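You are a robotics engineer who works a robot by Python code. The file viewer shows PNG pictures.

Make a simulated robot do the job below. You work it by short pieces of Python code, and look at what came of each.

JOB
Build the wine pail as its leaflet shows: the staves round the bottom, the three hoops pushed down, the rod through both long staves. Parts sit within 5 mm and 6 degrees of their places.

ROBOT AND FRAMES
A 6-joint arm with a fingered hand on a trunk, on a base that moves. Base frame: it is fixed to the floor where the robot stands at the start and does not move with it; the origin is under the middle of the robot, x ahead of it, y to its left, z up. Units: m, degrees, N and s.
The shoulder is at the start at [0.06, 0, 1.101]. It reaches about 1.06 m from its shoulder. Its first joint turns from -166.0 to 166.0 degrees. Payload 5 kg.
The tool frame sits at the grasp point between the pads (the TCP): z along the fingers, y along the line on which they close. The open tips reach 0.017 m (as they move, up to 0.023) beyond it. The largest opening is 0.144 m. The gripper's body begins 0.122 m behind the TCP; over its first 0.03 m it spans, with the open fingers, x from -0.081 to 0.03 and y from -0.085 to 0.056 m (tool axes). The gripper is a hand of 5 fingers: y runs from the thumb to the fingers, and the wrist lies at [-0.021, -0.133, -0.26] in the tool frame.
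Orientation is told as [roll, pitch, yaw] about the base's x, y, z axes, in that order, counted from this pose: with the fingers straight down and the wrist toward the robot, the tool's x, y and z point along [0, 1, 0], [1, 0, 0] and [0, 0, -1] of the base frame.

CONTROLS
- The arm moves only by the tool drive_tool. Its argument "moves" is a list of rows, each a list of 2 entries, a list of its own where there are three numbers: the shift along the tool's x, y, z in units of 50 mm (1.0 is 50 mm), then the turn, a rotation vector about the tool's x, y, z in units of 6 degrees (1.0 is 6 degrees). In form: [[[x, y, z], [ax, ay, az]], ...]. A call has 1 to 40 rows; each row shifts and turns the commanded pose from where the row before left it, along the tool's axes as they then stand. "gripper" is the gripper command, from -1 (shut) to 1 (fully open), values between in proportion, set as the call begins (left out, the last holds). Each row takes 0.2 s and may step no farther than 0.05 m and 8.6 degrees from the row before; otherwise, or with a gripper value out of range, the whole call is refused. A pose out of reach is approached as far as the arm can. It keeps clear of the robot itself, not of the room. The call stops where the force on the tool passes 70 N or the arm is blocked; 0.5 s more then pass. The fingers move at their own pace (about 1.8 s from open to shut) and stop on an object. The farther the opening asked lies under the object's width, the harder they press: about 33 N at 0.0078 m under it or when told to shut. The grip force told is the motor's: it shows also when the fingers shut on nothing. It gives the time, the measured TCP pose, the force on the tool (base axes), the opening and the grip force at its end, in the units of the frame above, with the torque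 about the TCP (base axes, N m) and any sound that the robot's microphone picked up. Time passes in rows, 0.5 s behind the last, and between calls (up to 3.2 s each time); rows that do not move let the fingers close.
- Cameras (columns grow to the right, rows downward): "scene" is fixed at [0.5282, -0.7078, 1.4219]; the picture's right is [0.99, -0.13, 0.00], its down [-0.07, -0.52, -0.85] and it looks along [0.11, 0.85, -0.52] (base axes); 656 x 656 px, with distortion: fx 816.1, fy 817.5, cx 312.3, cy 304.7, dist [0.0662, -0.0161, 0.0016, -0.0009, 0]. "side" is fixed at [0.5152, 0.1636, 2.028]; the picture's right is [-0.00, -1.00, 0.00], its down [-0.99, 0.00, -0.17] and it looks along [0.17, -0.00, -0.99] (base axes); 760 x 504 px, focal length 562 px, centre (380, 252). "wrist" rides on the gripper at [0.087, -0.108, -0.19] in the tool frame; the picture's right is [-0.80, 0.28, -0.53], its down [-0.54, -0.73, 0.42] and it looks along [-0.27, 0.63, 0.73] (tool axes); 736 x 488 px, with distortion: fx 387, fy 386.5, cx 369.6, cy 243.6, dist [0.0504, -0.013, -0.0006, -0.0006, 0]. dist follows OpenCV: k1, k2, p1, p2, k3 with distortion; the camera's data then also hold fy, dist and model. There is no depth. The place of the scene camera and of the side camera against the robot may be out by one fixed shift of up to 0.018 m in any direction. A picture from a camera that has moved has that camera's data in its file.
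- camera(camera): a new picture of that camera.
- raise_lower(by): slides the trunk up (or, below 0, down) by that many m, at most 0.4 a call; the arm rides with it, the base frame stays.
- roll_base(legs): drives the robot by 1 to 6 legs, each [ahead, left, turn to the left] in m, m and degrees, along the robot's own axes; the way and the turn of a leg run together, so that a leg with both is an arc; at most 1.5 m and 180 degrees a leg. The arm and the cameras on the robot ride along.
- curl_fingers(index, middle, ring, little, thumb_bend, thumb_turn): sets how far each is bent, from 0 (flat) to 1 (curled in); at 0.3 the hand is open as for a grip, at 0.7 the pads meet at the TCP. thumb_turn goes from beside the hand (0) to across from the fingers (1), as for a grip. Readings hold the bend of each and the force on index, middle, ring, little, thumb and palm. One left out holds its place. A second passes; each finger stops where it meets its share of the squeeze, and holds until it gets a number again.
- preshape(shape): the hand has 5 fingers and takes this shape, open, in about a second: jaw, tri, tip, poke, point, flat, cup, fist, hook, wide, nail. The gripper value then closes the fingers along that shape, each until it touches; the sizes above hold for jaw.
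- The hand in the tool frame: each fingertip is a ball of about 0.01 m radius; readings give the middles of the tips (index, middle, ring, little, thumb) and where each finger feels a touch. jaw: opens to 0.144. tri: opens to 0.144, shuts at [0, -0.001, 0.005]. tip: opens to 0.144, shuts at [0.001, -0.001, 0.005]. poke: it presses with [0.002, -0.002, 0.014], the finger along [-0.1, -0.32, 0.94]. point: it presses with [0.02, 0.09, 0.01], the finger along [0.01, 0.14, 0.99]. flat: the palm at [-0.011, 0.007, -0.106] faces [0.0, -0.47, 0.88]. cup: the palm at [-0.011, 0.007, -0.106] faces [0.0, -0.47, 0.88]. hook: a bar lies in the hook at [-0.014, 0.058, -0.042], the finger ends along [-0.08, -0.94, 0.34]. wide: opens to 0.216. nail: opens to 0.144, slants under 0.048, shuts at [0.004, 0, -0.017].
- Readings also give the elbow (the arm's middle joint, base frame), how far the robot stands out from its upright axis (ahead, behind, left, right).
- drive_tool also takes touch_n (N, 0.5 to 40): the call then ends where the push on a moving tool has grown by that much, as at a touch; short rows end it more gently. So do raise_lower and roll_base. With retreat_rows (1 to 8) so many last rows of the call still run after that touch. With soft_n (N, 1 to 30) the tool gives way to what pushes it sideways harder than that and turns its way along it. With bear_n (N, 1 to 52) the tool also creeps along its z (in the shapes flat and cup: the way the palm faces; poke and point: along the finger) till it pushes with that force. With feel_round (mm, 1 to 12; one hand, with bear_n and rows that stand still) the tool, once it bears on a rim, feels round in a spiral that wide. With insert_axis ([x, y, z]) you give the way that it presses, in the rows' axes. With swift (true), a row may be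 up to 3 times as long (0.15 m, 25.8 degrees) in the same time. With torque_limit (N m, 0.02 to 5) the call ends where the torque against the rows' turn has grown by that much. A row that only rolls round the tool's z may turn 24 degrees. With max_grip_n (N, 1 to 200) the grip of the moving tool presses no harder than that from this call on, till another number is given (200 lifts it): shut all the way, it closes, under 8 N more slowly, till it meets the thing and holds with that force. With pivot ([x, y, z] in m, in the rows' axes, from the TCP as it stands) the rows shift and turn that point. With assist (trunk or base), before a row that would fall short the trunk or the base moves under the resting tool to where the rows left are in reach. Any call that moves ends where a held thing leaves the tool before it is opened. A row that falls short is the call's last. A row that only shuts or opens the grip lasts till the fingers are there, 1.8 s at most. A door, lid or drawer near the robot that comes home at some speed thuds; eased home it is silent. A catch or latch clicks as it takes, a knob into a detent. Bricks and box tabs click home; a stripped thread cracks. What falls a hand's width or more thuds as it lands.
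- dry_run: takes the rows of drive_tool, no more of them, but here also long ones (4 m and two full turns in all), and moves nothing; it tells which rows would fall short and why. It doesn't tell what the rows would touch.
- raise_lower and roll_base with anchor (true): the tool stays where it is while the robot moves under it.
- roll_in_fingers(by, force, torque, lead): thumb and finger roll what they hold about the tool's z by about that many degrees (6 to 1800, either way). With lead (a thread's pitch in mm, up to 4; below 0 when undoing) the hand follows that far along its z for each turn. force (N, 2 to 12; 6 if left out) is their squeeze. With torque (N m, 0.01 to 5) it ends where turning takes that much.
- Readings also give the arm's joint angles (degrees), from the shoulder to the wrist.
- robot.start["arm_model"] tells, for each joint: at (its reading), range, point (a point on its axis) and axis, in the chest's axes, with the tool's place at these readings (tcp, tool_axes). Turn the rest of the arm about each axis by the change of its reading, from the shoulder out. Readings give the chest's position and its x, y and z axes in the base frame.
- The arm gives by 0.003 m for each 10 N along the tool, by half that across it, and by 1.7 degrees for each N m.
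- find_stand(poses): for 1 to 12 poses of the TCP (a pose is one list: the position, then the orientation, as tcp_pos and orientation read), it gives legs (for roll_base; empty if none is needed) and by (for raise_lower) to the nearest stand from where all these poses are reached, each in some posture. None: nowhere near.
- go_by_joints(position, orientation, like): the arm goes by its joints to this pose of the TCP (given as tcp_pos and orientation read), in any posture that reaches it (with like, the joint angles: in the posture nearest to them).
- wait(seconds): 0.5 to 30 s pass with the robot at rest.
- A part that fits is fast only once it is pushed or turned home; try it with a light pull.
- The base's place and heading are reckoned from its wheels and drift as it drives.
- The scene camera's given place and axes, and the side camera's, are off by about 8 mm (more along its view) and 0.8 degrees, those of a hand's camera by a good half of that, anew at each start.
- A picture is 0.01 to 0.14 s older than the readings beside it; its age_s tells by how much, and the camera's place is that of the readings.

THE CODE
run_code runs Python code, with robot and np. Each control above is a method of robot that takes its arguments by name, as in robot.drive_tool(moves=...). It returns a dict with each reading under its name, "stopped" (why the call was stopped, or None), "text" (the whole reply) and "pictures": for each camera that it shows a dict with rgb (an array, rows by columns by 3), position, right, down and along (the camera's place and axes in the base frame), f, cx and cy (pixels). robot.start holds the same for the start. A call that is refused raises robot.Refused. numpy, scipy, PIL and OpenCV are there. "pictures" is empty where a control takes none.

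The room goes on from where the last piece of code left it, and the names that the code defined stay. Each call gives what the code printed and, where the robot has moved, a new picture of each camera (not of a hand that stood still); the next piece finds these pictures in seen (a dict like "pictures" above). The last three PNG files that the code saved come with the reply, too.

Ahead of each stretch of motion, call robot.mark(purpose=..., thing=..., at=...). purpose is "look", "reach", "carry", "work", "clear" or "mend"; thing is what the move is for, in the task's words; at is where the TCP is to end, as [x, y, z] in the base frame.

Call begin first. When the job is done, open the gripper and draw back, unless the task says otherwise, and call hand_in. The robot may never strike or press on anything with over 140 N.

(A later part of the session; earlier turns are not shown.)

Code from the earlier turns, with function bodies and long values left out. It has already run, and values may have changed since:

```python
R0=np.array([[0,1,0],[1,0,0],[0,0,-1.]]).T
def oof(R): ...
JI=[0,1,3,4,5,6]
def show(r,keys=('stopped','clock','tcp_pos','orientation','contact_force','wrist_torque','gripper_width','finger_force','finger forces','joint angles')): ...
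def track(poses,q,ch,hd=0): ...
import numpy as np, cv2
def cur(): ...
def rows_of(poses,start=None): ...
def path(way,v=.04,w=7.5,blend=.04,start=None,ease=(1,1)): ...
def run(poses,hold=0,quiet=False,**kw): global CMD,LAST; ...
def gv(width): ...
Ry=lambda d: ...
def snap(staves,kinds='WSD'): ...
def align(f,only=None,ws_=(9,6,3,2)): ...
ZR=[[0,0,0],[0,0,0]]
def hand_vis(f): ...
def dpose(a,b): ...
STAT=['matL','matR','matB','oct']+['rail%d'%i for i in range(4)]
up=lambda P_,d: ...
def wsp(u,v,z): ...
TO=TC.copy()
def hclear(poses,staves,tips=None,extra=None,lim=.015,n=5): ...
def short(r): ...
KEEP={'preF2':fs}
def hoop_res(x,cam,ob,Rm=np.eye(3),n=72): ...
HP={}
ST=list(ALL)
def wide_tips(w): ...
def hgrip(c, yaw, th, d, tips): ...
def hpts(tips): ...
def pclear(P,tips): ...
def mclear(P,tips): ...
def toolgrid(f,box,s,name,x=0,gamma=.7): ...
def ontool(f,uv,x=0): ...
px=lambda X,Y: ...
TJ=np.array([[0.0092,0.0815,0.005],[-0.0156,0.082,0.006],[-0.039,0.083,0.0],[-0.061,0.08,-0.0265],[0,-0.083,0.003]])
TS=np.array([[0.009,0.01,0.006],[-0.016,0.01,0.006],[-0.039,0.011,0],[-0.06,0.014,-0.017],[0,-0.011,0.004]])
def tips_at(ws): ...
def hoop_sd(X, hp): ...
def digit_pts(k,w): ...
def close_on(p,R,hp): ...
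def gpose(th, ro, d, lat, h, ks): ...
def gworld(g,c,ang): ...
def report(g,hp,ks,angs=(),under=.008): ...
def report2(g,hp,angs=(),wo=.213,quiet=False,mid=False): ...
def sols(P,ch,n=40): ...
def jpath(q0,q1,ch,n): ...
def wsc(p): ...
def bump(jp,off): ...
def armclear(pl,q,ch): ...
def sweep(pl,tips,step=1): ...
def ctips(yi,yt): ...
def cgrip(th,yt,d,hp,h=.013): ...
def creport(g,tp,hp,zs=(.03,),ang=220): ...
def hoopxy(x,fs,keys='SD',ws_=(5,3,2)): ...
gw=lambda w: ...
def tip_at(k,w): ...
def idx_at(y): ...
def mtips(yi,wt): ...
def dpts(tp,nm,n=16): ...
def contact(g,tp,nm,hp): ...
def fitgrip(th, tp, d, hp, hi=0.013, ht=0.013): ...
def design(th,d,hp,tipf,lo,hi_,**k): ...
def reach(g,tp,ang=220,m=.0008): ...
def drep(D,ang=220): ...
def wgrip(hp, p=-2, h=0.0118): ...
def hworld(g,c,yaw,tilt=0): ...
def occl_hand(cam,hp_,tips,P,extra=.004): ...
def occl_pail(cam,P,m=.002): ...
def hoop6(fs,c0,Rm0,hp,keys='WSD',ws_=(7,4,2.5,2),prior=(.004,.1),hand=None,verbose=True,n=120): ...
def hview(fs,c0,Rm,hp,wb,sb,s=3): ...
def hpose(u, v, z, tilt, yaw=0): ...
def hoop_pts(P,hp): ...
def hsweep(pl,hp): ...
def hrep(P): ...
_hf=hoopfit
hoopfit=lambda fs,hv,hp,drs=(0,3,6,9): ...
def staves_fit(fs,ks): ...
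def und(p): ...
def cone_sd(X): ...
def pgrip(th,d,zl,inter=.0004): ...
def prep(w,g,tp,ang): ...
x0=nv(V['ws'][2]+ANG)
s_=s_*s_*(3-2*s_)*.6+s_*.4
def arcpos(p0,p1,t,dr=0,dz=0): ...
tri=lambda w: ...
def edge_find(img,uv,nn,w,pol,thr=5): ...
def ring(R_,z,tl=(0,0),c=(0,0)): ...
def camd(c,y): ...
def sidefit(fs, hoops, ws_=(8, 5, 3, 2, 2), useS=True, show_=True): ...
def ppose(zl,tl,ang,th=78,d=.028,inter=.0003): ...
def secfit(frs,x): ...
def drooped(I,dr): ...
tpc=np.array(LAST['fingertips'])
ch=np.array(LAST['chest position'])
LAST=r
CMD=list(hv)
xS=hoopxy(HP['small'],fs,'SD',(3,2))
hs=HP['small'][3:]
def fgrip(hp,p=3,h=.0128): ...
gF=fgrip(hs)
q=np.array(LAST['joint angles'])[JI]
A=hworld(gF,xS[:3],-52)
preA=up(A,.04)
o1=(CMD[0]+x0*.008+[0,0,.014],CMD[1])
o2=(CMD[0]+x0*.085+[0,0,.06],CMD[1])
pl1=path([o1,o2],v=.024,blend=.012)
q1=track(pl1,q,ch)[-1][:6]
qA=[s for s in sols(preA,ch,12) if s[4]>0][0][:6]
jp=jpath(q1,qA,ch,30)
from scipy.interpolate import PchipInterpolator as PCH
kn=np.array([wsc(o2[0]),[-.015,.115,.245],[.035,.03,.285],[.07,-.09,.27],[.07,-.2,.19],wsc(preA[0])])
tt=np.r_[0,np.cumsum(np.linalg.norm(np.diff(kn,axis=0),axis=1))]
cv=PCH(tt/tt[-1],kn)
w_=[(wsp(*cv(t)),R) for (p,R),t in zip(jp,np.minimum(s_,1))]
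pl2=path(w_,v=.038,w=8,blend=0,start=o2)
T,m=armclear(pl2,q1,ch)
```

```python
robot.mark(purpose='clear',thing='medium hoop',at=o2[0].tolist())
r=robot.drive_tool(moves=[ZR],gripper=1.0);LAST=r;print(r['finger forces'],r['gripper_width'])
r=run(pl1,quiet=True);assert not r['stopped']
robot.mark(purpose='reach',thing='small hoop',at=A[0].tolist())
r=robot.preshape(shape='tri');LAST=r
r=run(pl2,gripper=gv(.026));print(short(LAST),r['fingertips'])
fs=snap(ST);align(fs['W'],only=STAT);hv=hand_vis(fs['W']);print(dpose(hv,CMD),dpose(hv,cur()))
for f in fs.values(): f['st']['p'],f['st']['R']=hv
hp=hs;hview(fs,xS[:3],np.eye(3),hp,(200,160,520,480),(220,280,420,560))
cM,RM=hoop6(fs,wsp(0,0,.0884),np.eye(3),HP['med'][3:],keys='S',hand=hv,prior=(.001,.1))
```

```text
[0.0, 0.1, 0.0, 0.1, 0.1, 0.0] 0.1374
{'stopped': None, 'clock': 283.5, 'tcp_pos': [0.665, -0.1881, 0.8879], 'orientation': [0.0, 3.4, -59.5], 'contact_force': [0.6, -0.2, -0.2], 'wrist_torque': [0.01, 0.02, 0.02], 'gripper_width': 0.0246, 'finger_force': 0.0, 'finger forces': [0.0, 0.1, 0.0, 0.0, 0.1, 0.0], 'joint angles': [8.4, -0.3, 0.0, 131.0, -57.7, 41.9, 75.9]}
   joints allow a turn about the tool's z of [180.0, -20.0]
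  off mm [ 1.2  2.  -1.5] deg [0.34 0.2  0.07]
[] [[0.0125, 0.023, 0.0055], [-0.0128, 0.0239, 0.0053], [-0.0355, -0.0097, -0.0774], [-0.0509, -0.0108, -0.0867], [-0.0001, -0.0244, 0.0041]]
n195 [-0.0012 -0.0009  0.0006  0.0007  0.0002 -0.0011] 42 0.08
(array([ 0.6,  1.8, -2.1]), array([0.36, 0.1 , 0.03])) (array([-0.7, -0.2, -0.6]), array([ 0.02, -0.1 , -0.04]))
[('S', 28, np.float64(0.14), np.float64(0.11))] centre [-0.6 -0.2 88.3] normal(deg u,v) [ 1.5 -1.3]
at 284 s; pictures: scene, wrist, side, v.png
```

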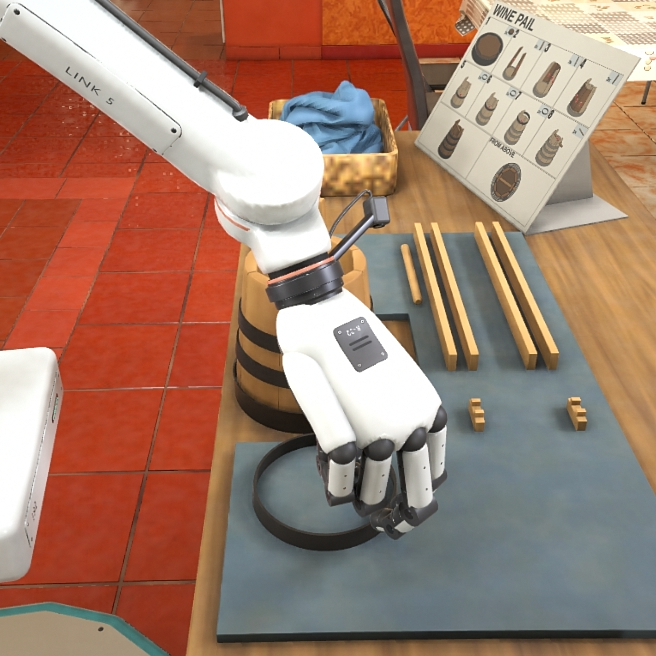

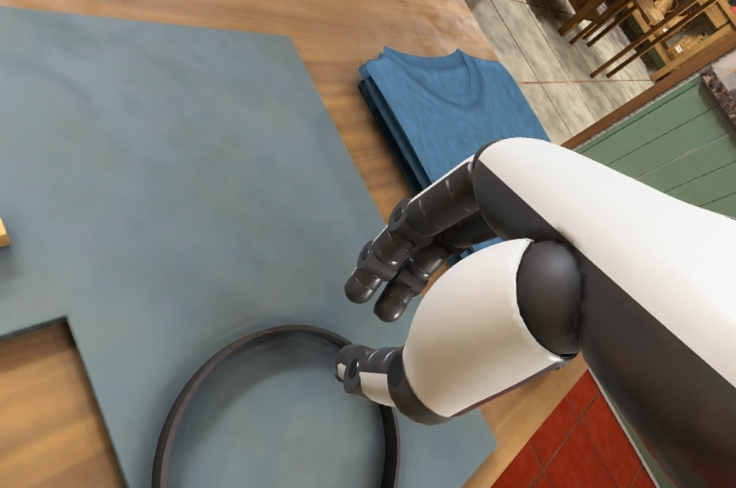

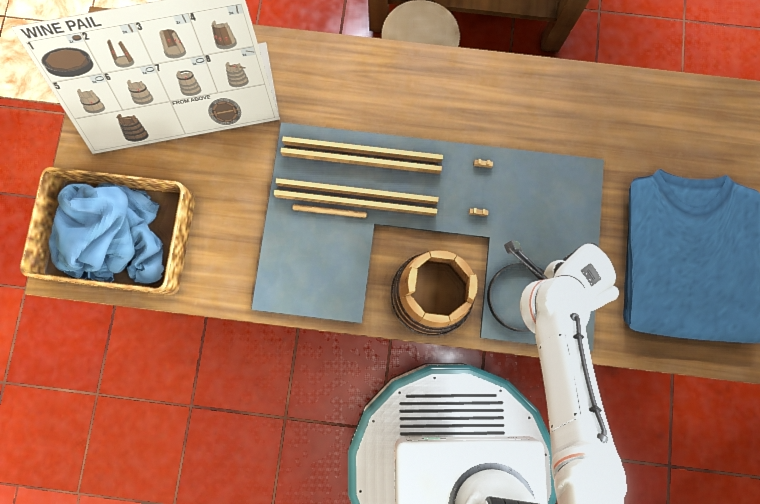

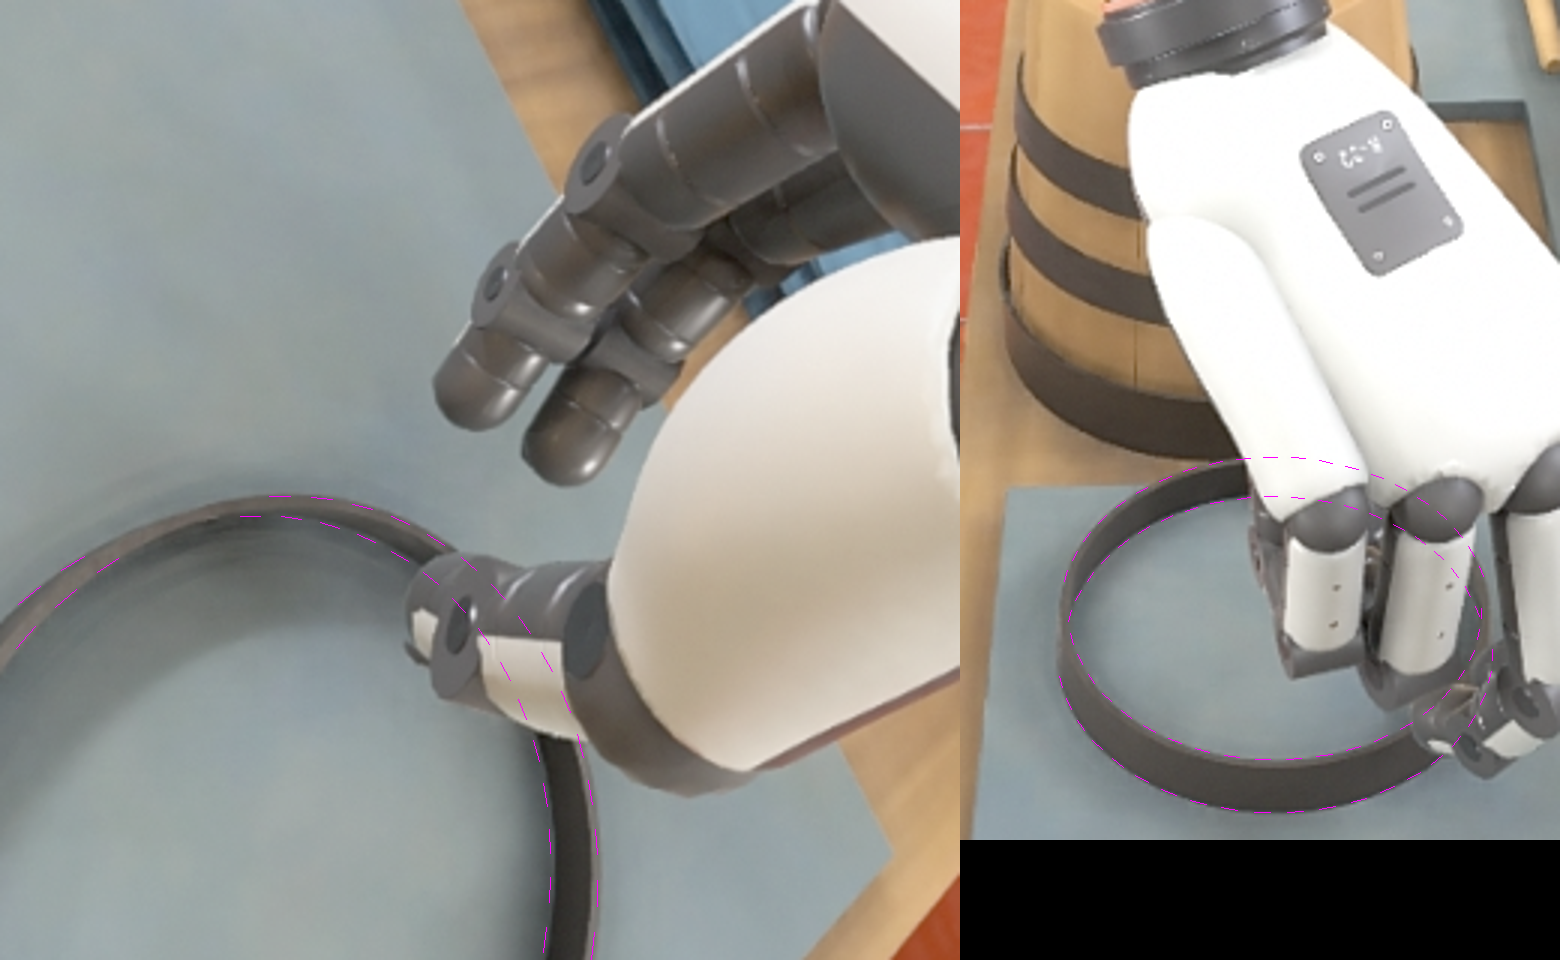

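```python
CMD=list(hv)
r=run(path([up(A,.0045)],v=.016,ease=(1,1)),quiet=True)
r=run(path([up(A,-.0008)],v=.002,ease=(0,1)),touch_n=3)
print([wsc(cur()[0]+cur()[1]@t).round(4) for t in r['fingertips']])
r=robot.drive_tool(moves=[ZR,ZR,ZR],gripper=-1,max_grip_n=33);LAST=r;show(r);print(r['fingertips'])
fs=snap(ST);align(fs['W'],only=STAT);hv=hand_vis(fs['W']);print(dpose(hv,CMD))
for f in fs.values(): f['st']['p'],f['st']['R']=hv
c0,Rm=hoop6(fs,xS[:3],np.eye(3),hp,keys='WSD',hand=hv,prior=(.002,.02));hview(fs,c0,Rm,hp,(130,250,480,488),(230,400,450,590))
INH=(hv[1].T@(c0-hv[0]),hv[1].T@Rm);print(INH[0],INH[1][:,2])
```

```text
{'stopped': "stopped in row 4: the force on the tool changed by as much as was asked; the commanded pose now lies on the row's line, as far along as the tool got", 'clock': 286.4, 'tcp_pos': [0.6655, -0.1904, 0.8506], 'orientation': [0.3, 2.6, -59.5], 'contact_force': [0.0, -0.1, -0.8], 'wrist_torque': [0.01, 0.02, -0.04], 'gripper_width': 0.0255, 'finger_force': 0.1, 'finger forces': [0.0, 0.6, 0.0, 0.0, 0.0, 0.1], 'joint angles': [8.2, 3.9, 0.0, 133.0, -64.9, 37.3, 86.9]}
   touch [None, [-0.0187, 0.0185, 0.017], None, None, None]
   joints allow a turn about the tool's z of [180.0, -20.0]
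   stopped in row 4 the force on the tool changed by as much as was asked; the commanded pose now lies on the row's line, as far along as the tool got
  off mm [ 1.7 -0.3  2. ] deg [-0.19 -0.46  0.06]
[array([ 0.0856, -0.2551,  0.0125]), array([ 0.0669, -0.271 ,  0.0122]), array([ 0.0303, -0.2618,  0.0963]), array([ 0.0177, -0.2708,  0.1055]), array([ 0.0472, -0.2247,  0.0149])]
{'stopped': None, 'clock': 288.1, 'tcp_pos': [0.6645, -0.1911, 0.8486], 'orientation': [0.2, 2.6, -59.5], 'contact_force': [0.4, 0.6, -0.4], 'wrist_torque': [-0.03, -0.03, 0.0], 'gripper_width': 0.0, 'finger_force': 32.0, 'finger forces': [14.0, 10.9, 0.0, 0.0, 26.4, 0.0], 'joint angles': [8.2, 4.0, 0.0, 133.1, -65.0, 37.3, 87.0]}
   mean force [0.31, 0.0, 1.1]
   touch [[0.0118, 0.0008, 0.0065], [-0.014, -0.0029, 0.0044], None, None, [0.0001, -0.0028, 0.003]]
   joints allow a turn about the tool's z of [180.0, -20.0]
[[0.0133, 0.0078, 0.0055], [-0.0164, 0.0052, 0.005], [-0.0347, -0.0109, -0.0858], [-0.0513, -0.0093, -0.0954], [0.0005, -0.0089, 0.0041]]
n198 [-0.0002 -0.0002 -0.0006  0.0001 -0.0002  0.0012] 49 0.08
(array([-1. ,  0.3, -0.8]), array([-0.08,  0.13,  0.09]))
[('W', 38, np.float64(0.22), np.float64(0.11)), ('S', 84, np.float64(0.1), np.float64(0.19)), ('D', 86, np.float64(0.11), np.float64(0.45))] centre [  21.1 -186.     4.3] normal(deg u,v) [ 1.7 -2.4]
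[ 0.0044 -0.0701  0.0168] [-0.0002  0.0064 -1.    ]
at 288 s; pictures: scene, wrist, side, v.png
```

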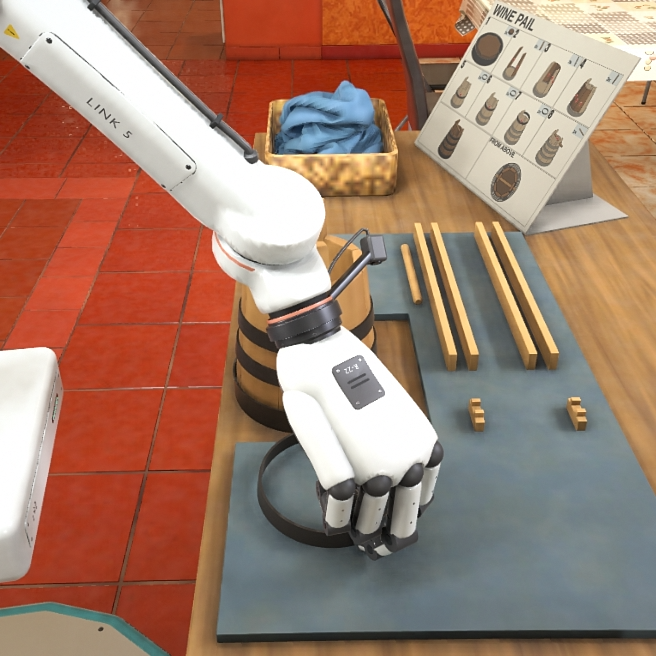

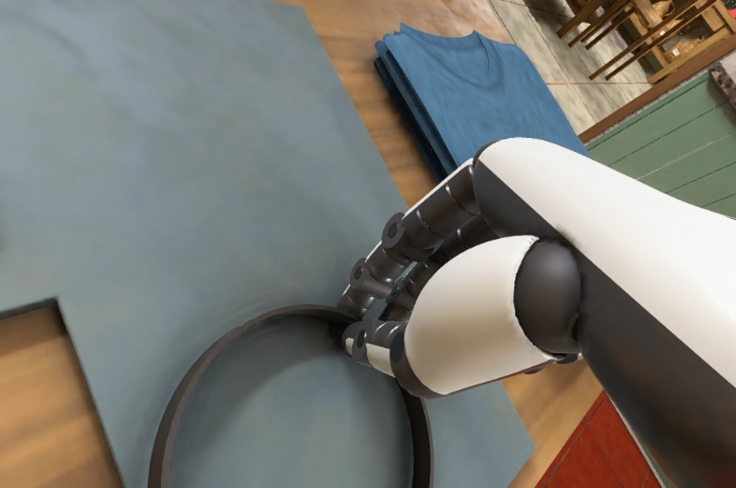

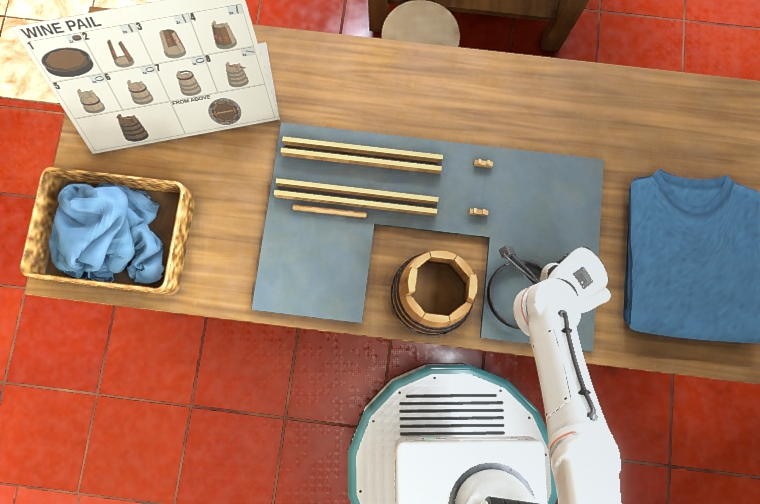

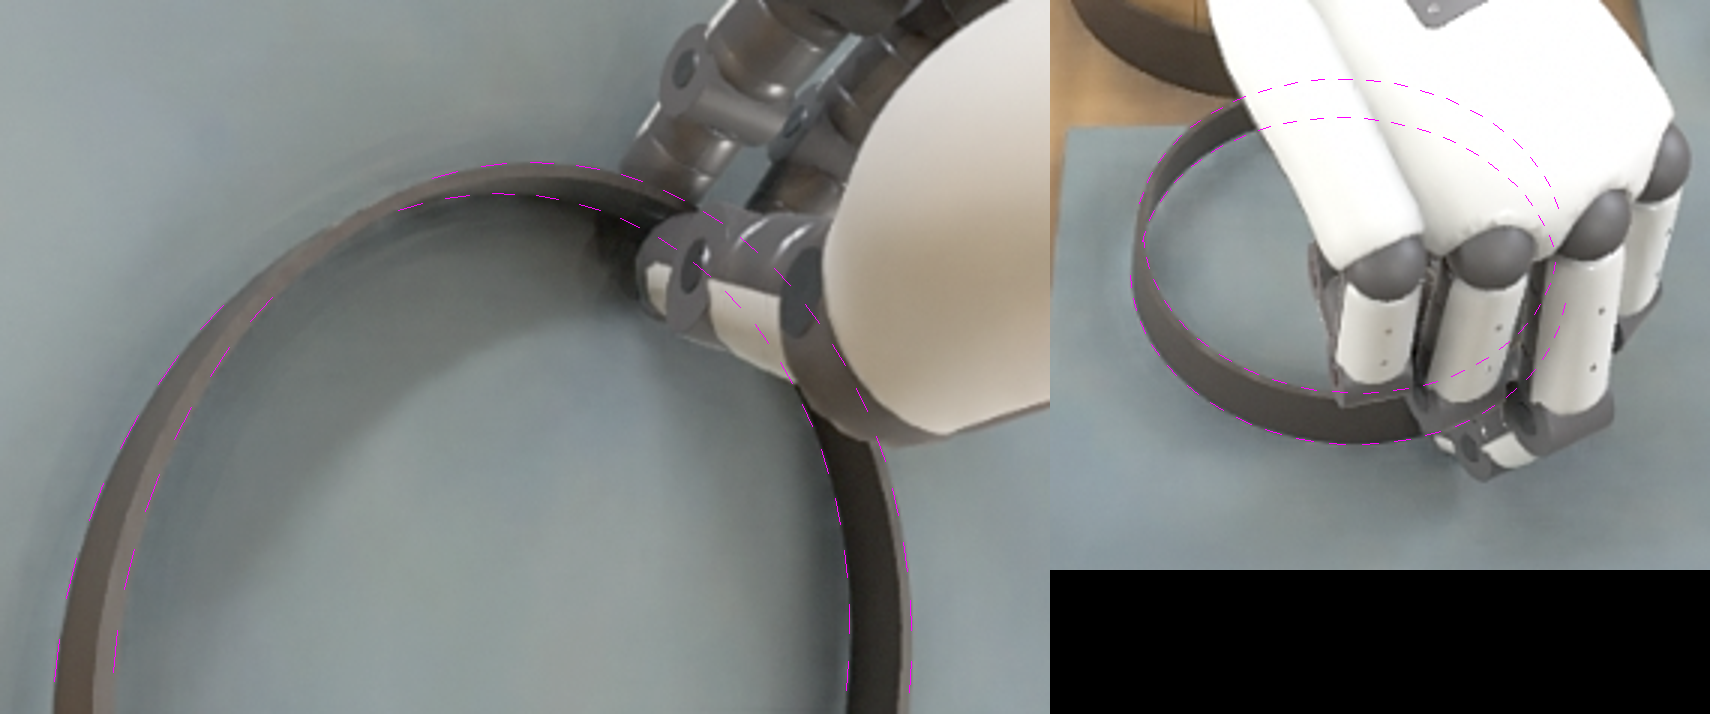

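```python
CMD=list(hv);tpc=np.array(LAST['fingertips'])
way=[up(CMD,.06),hpose(.02,-.18,.18,1,-42),hpose(.012,-.12,.246,0,-30),hpose(0,-.015,.246,0,-16),hpose(0,0,.227,0,-12)]
pl=path(way,v=.036,w=5,blend=.03);q=np.array(LAST['joint angles'])[JI];T,m=armclear(pl,q,ch);print(len(pl),m,T[::3].round(1));print([float(x) for x in hsweep(pl,hp)]);print(sweep(pl,tpc))
tx=robot.dry_run(moves=rows_of(pl))['text'];assert 'every row is in reach' in tx and min(hsweep(pl,hp))>15
robot.mark(purpose='carry',thing='small hoop',at=hpose(0,0,.161,-1.5,-12)[0].tolist())
r=run(pl);print(short(LAST))
fs=snap(ST);align(fs['W'],only=STAT);hv=hand_vis(fs['W']);print(dpose(hv,CMD))
c0,Rm=hoopfit(fs,hv,hp,(3,0,-3,-6));hview(fs,c0,Rm,hp,(130,250,480,488),(220,130,440,340))
```

```text
14 77 [[  8.4   2.4 132.6 -62.9  38.6  83.6   0.    0.1]
 [  8.1  -7.4 127.8 -52.4  48.   61.2   0.    0.1]
 [  5.1 -14.2 121.  -46.3  56.2  41.5   0.    0.1]
 [ -5.1 -16.3 116.8 -44.7  60.9  33.9   0.    0.1]
 [-15.3 -14.  116.2 -44.   58.4  34.2   0.    0.1]]
[32.7, 35.1, 38.1, 40.0, 42.0, 43.1, 26.0, 17.9, 36.6, 44.4, 47.1, 37.0, 27.1, 19.8]
[(42, 17), (58, 42), (78, 77), (101, 111), (128, 145), (137, 179), (125, 204), (111, 228), (101, 248), (75, 249), (56, 249), (50, 248), (49, 239), (47, 230)]
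{'stopped': None, 'clock': 291.4, 'tcp_pos': [0.7025, 0.0316, 1.0779], 'orientation': [-0.2, -0.1, -19.6], 'contact_force': [-0.2, 0.1, -0.8], 'wrist_torque': [-0.02, -0.06, 0.01], 'gripper_width': 0.0, 'finger_force': 32.8, 'finger forces': [14.8, 19.9, 0.1, 0.1, 32.8, 0.0], 'joint angles': [-16.1, -13.0, 0.0, 116.0, -43.2, 57.2, 33.6]}
   touch [[0.0112, 0.0022, 0.0056], [-0.0078, -0.0023, 0.0059], None, None, [0.0011, -0.0019, 0.0034]]
   joints allow a turn about the tool's z of [120.0, -140.0]
  off mm [ 2.1 -1.   1.7] deg [-0.09  0.31 -0.03]
[]
n201 [-0.0003  0.0004  0.0006 -0.0027 -0.0004  0.0008] 392 0.1
(array([1.5, 0.2, 2.1]), array([-0.1 ,  0.29, -0.04]))
[('W', 65, np.float64(0.08), np.float64(0.19)), ('S', 156, np.float64(0.16), np.float64(0.15)), ('D', 49, np.float64(0.04), np.float64(0.36))] centre [  4.4  11.4 233.6] normal(deg u,v) [ 3.  -2.7]
at 291 s; pictures: scene, wrist, side, v.png
```

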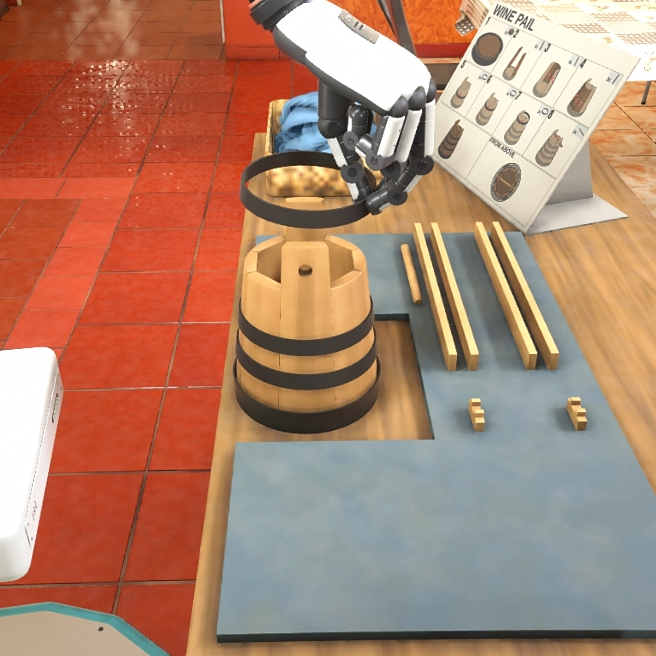

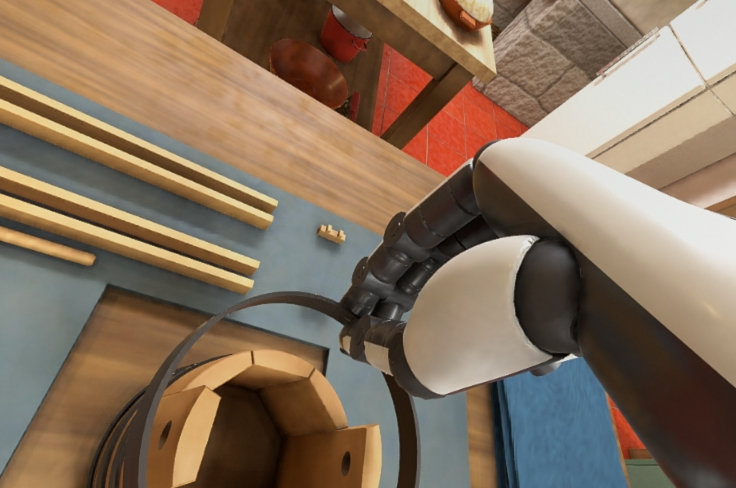

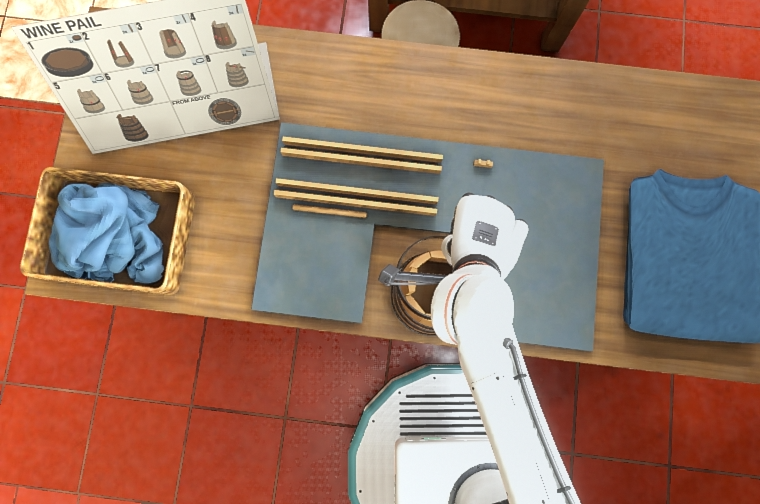

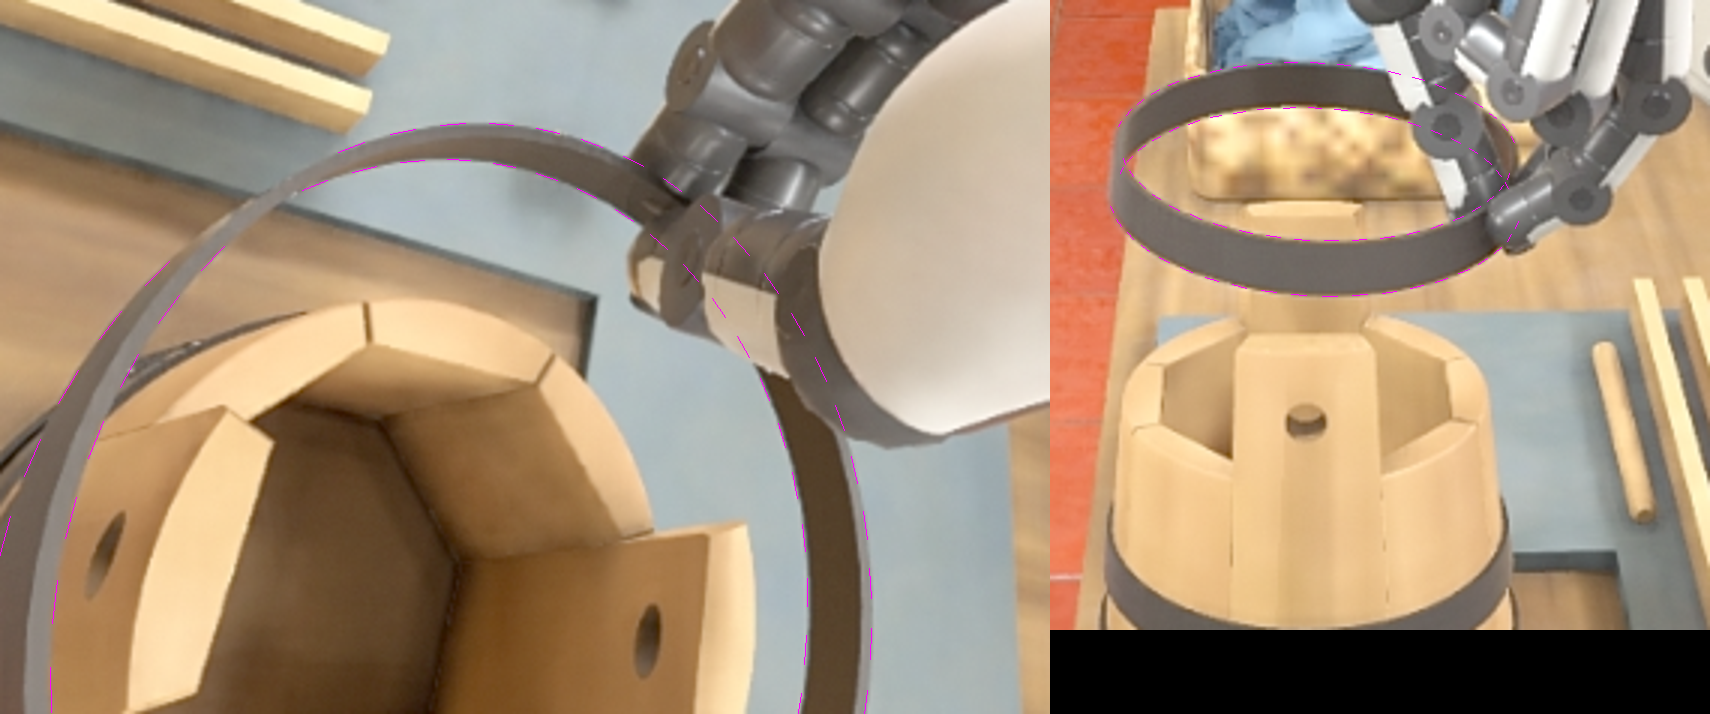

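```python
INH=(hv[1].T@(c0-hv[0]),hv[1].T@Rm);print(INH[0],INH[1][:,2],LAST['fingertips']);CMD=list(hv);tpc=np.array(LAST['fingertips'])
w1=hpose(0,-.001,.221,-.5,-12);w2=hpose(0,-.001,.194,-1,-12)
pl=path([w1],v=.009,w=2,ease=(1,0))+path([w2],v=.009,start=w1,ease=(0,1));print([float(x) for x in hsweep(pl,hp)],oof(w2[1]))
r=run(pl);print(r['fingertips'])
fs=snap(ST);align(fs['W'],only=STAT);hv=hand_vis(fs['W']);print(dpose(hv,CMD))
c0,Rm=hoopfit(fs,hv,hp,(2,0,-2));hview(fs,c0,Rm,hp,(130,250,480,488),(220,160,440,360));INH=(hv[1].T@(c0-hv[0]),hv[1].T@Rm);print(INH[0],INH[1][:,2])
```

```text
[ 0.0158 -0.0694  0.0126] [-0.0384  0.063  -0.9973] [[0.0112, 0.0089, 0.0033], [-0.0108, 0.0048, 0.0044], [-0.0357, -0.0063, -0.0932], [-0.0521, -0.0075, -0.0996], [0.0033, -0.0093, 0.0039]]
[19.4, 17.7, 16.1, 14.5, 9.0, 7.8, 7.0, 6.6] [ -2.2034  -4.6143 -19.5703]
{'stopped': None, 'clock': 293.4, 'tcp_pos': [0.6946, 0.0208, 1.0438], 'orientation': [-1.8, -4.5, -19.7], 'contact_force': [-0.6, 0.9, -2.3], 'wrist_torque': [-0.04, -0.07, -0.03], 'gripper_width': 0.0, 'finger_force': 33.1, 'finger forces': [13.0, 19.1, 0.0, 0.0, 31.9, 0.1], 'joint angles': [-17.5, -15.1, 0.0, 124.2, -51.0, 50.2, 45.1]}
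   touch [[0.0117, 0.0023, 0.0057], [-0.0077, -0.0019, 0.0058], None, None, [0.0009, -0.0017, 0.0026]]
   joints allow a turn about the tool's z of [190.0, -20.0]
  off mm [-0.2 -1.2 -0.9] deg [ 0.42 -0.03 -0.1 ]
[[0.0124, 0.009, 0.0051], [-0.0096, 0.0054, 0.0051], [-0.0357, -0.0063, -0.0932], [-0.0521, -0.0075, -0.0996], [0.0032, -0.0101, 0.0044]]
n204 [ 0.0001  0.0011  0.0013  0.0003 -0.0011  0.0002] 390 0.11
(array([ 0.1,  0.5, -0.8]), array([ 0.35, -0.1 , -0.04]))
[('W', 53, np.float64(0.13), np.float64(0.15)), ('S', 138, np.float64(0.17), np.float64(0.18)), ('D', 8, np.float64(0.03), np.float64(0.6))] centre [ -0.6  -1.1 193. ] normal(deg u,v) [-0.9 -0.1]
[ 0.0149 -0.0698  0.0129] [-0.0378  0.0645 -0.9972]
at 293 s; pictures: scene, wrist, side, v.png
```

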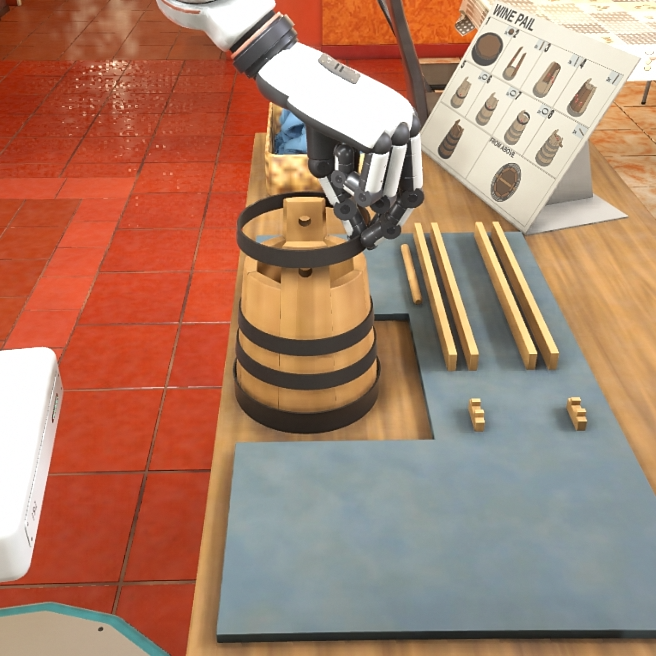

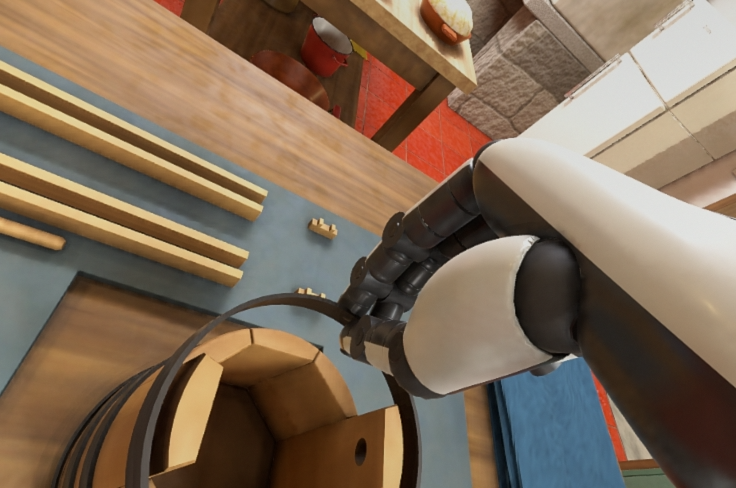

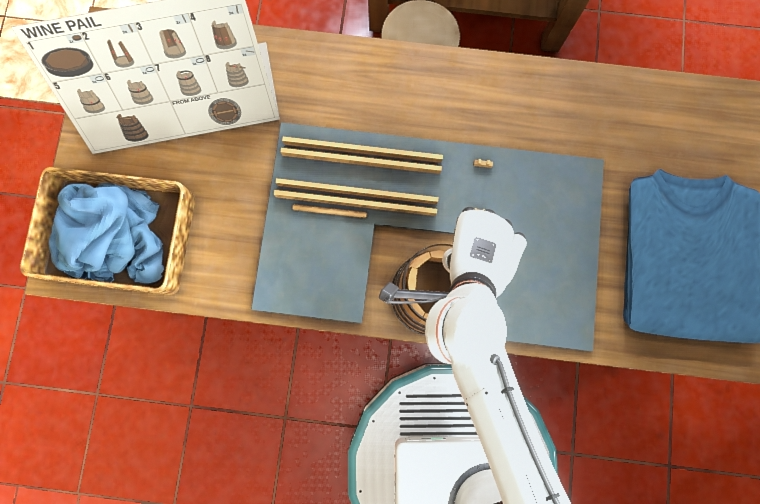

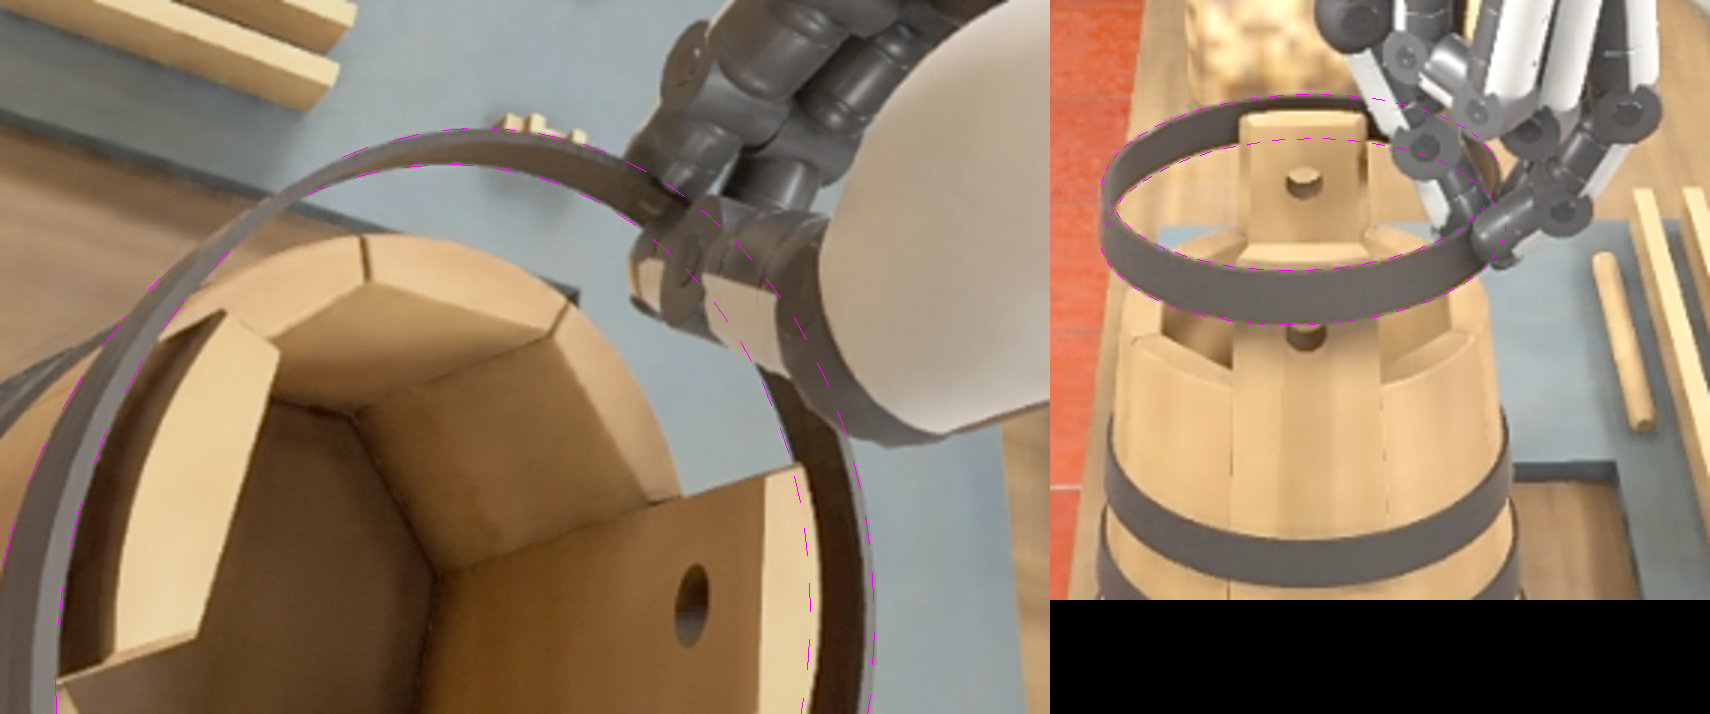

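```python
import inspect
CMD=list(hv)
tgt=hpose(0.0003,-0.0005,.1615,-1.8,-12)
pl=path([tgt],v=.008,w=2)
print(len(pl),hsweep(pl,hp)); print(sweep(pl,tpc))
print(wsc(tgt[0]), wsc(hv[0]))
print(robot.dry_run(moves=rows_of(pl))['text'])
print(LAST['text'])
```

```text
6 [np.float64(5.9), np.float64(5.4), np.float64(4.7), np.float64(4.0), np.float64(3.2), np.float64(2.3)]
[(24, 194), (21, 189), (19, 181), (14, 174), (8, 169), (6, 166)]
[ 0.0641 -0.0288  0.1815] [ 0.0634 -0.0296  0.2119]
every row is in reach
fingertips at the last pose, as now bent (base frame): [[0.709, 0.03, 1.009], [0.698, 0.011, 1.009], [0.671, -0.003, 1.107], [0.663, -0.018, 1.114], [0.688, 0.027, 1.008]]
clock: 293.4
tcp_pos: [0.6946, 0.0208, 1.0438]
orientation: [-1.8, -4.5, -19.7]
contact_force: [-0.6, 0.9, -2.3]
wrist_torque: [-0.04, -0.07, -0.03]
gripper_width: 0.0
finger_force: 33.1
shape: tri
bend: [0.7, 0.71, 1.0, 1.0, 0.7, 1.0]
finger forces: [13.0, 19.1, 0.0, 0.0, 31.9, 0.1]
fingertips: [[0.0124, 0.009, 0.0051], [-0.0096, 0.0054, 0.0051], [-0.0357, -0.0063, -0.0932], [-0.0521, -0.0075, -0.0996], [0.0032, -0.0101, 0.0044]]
touch: [[0.0117, 0.0023, 0.0057], [-0.0077, -0.0019, 0.0058], -, -, [0.0009, -0.0017, 0.0026]]
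joint angles: [-17.5, -15.1, 0.0, 124.2, -51.0, 50.2, 45.1]
elbow: [0.1624, -0.06, 1.3902]
joints allow a turn about the tool's z of: [190.0, -20.0]
trunk travel left (down, up): [-0.449, 0.141]
robot x, y, heading: [0.1531, -0.0433, 0.2]
stands out: [0.596, 0.319, 0.319, 0.319]
chest position: [0.1562, -0.044, 1.0393]
chest axes: [[1.0, -0.0012, -0.0004], [0.0012, 1.0, -0.0006], [0.0004, 0.0006, 1.0]]
at 293 s; pictures: scene, wrist, side
```

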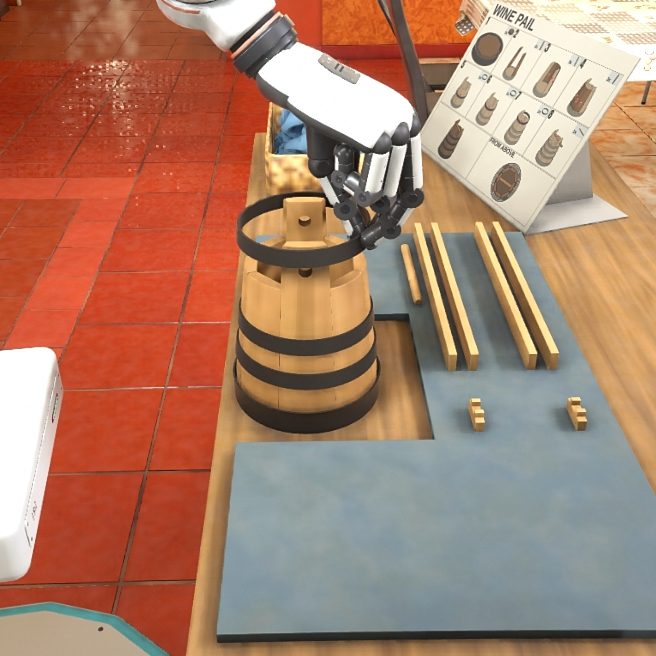

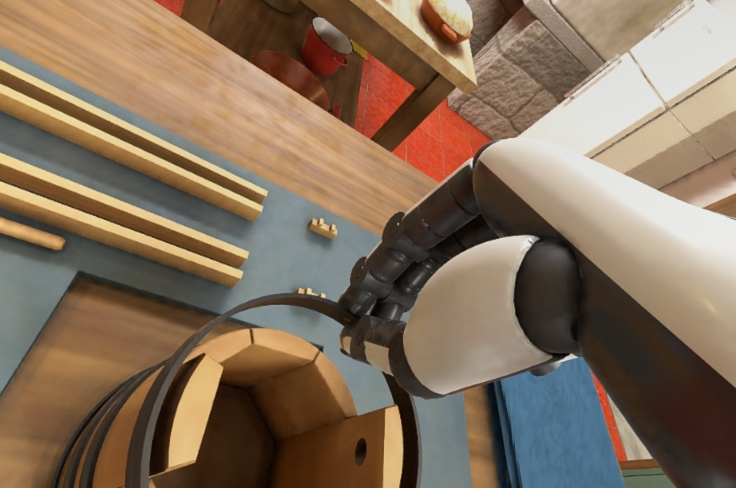

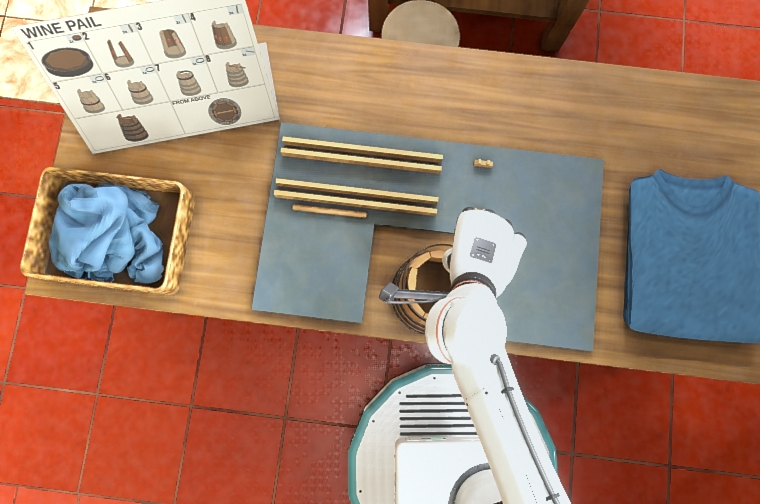

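```python
tgt=hpose(0.0003,-0.0002,.1605,-1.8,-12)
pl=path([tgt],v=.006,w=2)
print(len(pl),[float(x) for x in hsweep(pl,hp)]); print(sweep(pl,tpc))
robot.mark(purpose='carry',thing='small hoop',at=[float(x) for x in tgt[0]])
r=run(pl,touch_n=4)
fs=snap(ST); KEEP['Slow']=fs
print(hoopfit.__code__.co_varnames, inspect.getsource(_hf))
```

```text
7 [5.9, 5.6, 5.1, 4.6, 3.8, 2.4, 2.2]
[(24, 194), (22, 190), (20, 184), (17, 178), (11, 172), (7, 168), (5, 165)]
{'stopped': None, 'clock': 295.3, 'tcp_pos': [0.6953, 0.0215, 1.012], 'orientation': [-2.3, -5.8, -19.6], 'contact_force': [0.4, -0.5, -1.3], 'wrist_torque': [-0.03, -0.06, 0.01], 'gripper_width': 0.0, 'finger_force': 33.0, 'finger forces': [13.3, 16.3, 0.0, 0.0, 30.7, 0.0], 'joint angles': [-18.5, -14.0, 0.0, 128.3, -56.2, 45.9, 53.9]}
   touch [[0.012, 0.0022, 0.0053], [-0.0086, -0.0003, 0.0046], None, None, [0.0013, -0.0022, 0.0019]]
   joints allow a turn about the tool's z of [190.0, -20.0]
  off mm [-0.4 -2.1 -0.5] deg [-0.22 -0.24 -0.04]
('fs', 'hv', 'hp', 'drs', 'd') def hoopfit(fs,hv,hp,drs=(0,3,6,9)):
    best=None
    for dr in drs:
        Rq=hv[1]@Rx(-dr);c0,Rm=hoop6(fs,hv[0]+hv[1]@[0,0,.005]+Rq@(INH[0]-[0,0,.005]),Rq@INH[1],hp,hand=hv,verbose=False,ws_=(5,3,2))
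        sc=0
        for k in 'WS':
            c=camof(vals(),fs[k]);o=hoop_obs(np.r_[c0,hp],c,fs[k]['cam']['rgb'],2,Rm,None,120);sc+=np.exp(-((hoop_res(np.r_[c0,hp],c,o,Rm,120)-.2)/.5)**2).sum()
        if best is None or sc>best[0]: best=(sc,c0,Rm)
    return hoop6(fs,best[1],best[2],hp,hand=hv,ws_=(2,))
at 295 s; pictures: scene, wrist, side
```

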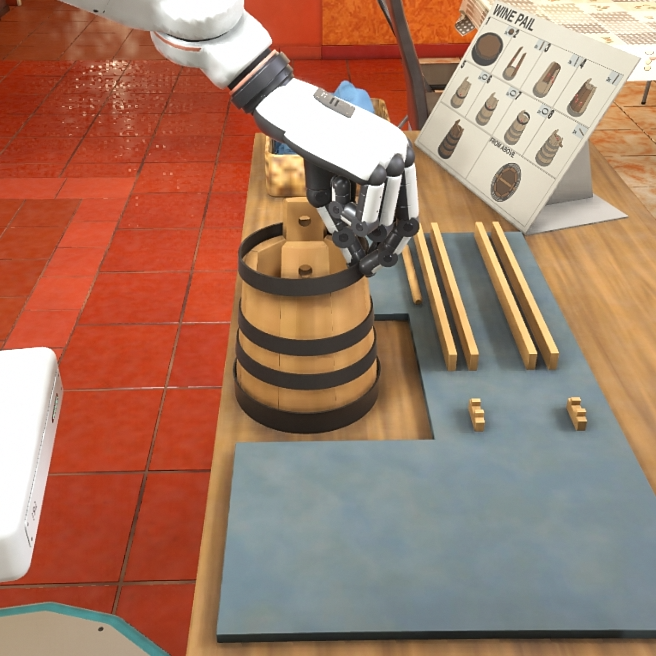

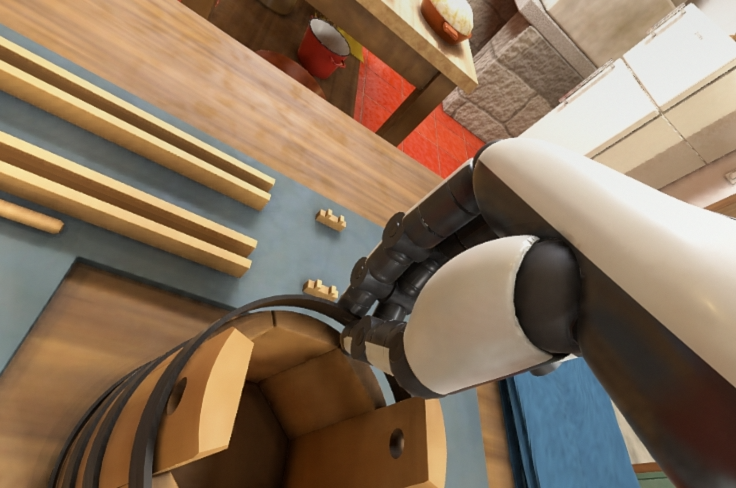

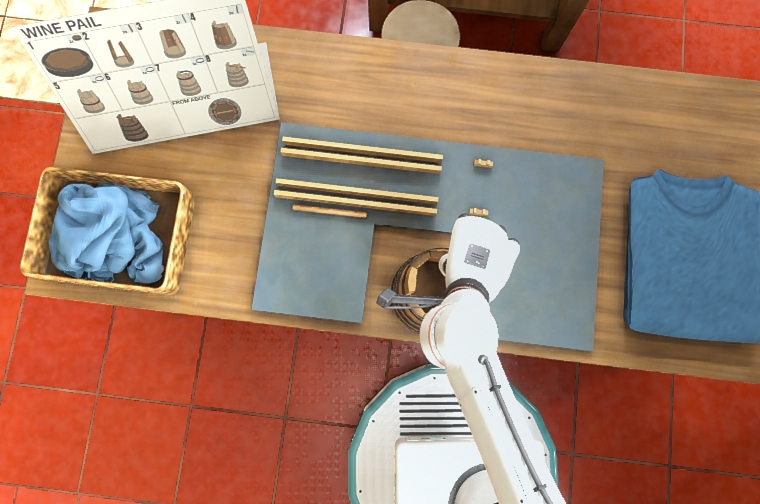

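```python
align(fs['W'],only=STAT); hv=hand_vis(fs['W']); print(wsc(hv[0]), wsc(tgt[0]))
c0,Rm=hoopfit(fs,hv,hp)
hview(fs,c0,Rm,hp,(100,260,480,488),(220,190,420,330),s=3)
```

```text
n207 [-0.0005  0.0007  0.0015 -0.0012  0.0018  0.001 ] 402 0.1
[ 0.0627 -0.0297  0.1807] [ 0.0641 -0.0285  0.1805]
[('W', 57, np.float64(0.04), np.float64(0.2)), ('S', 133, np.float64(0.08), np.float64(0.23)), ('D', 11, np.float64(0.04), np.float64(0.23))] centre [ -1.2  -3.  160. ] normal(deg u,v) [-2.2  0.8]
at 295 s; pictures: v.png
```

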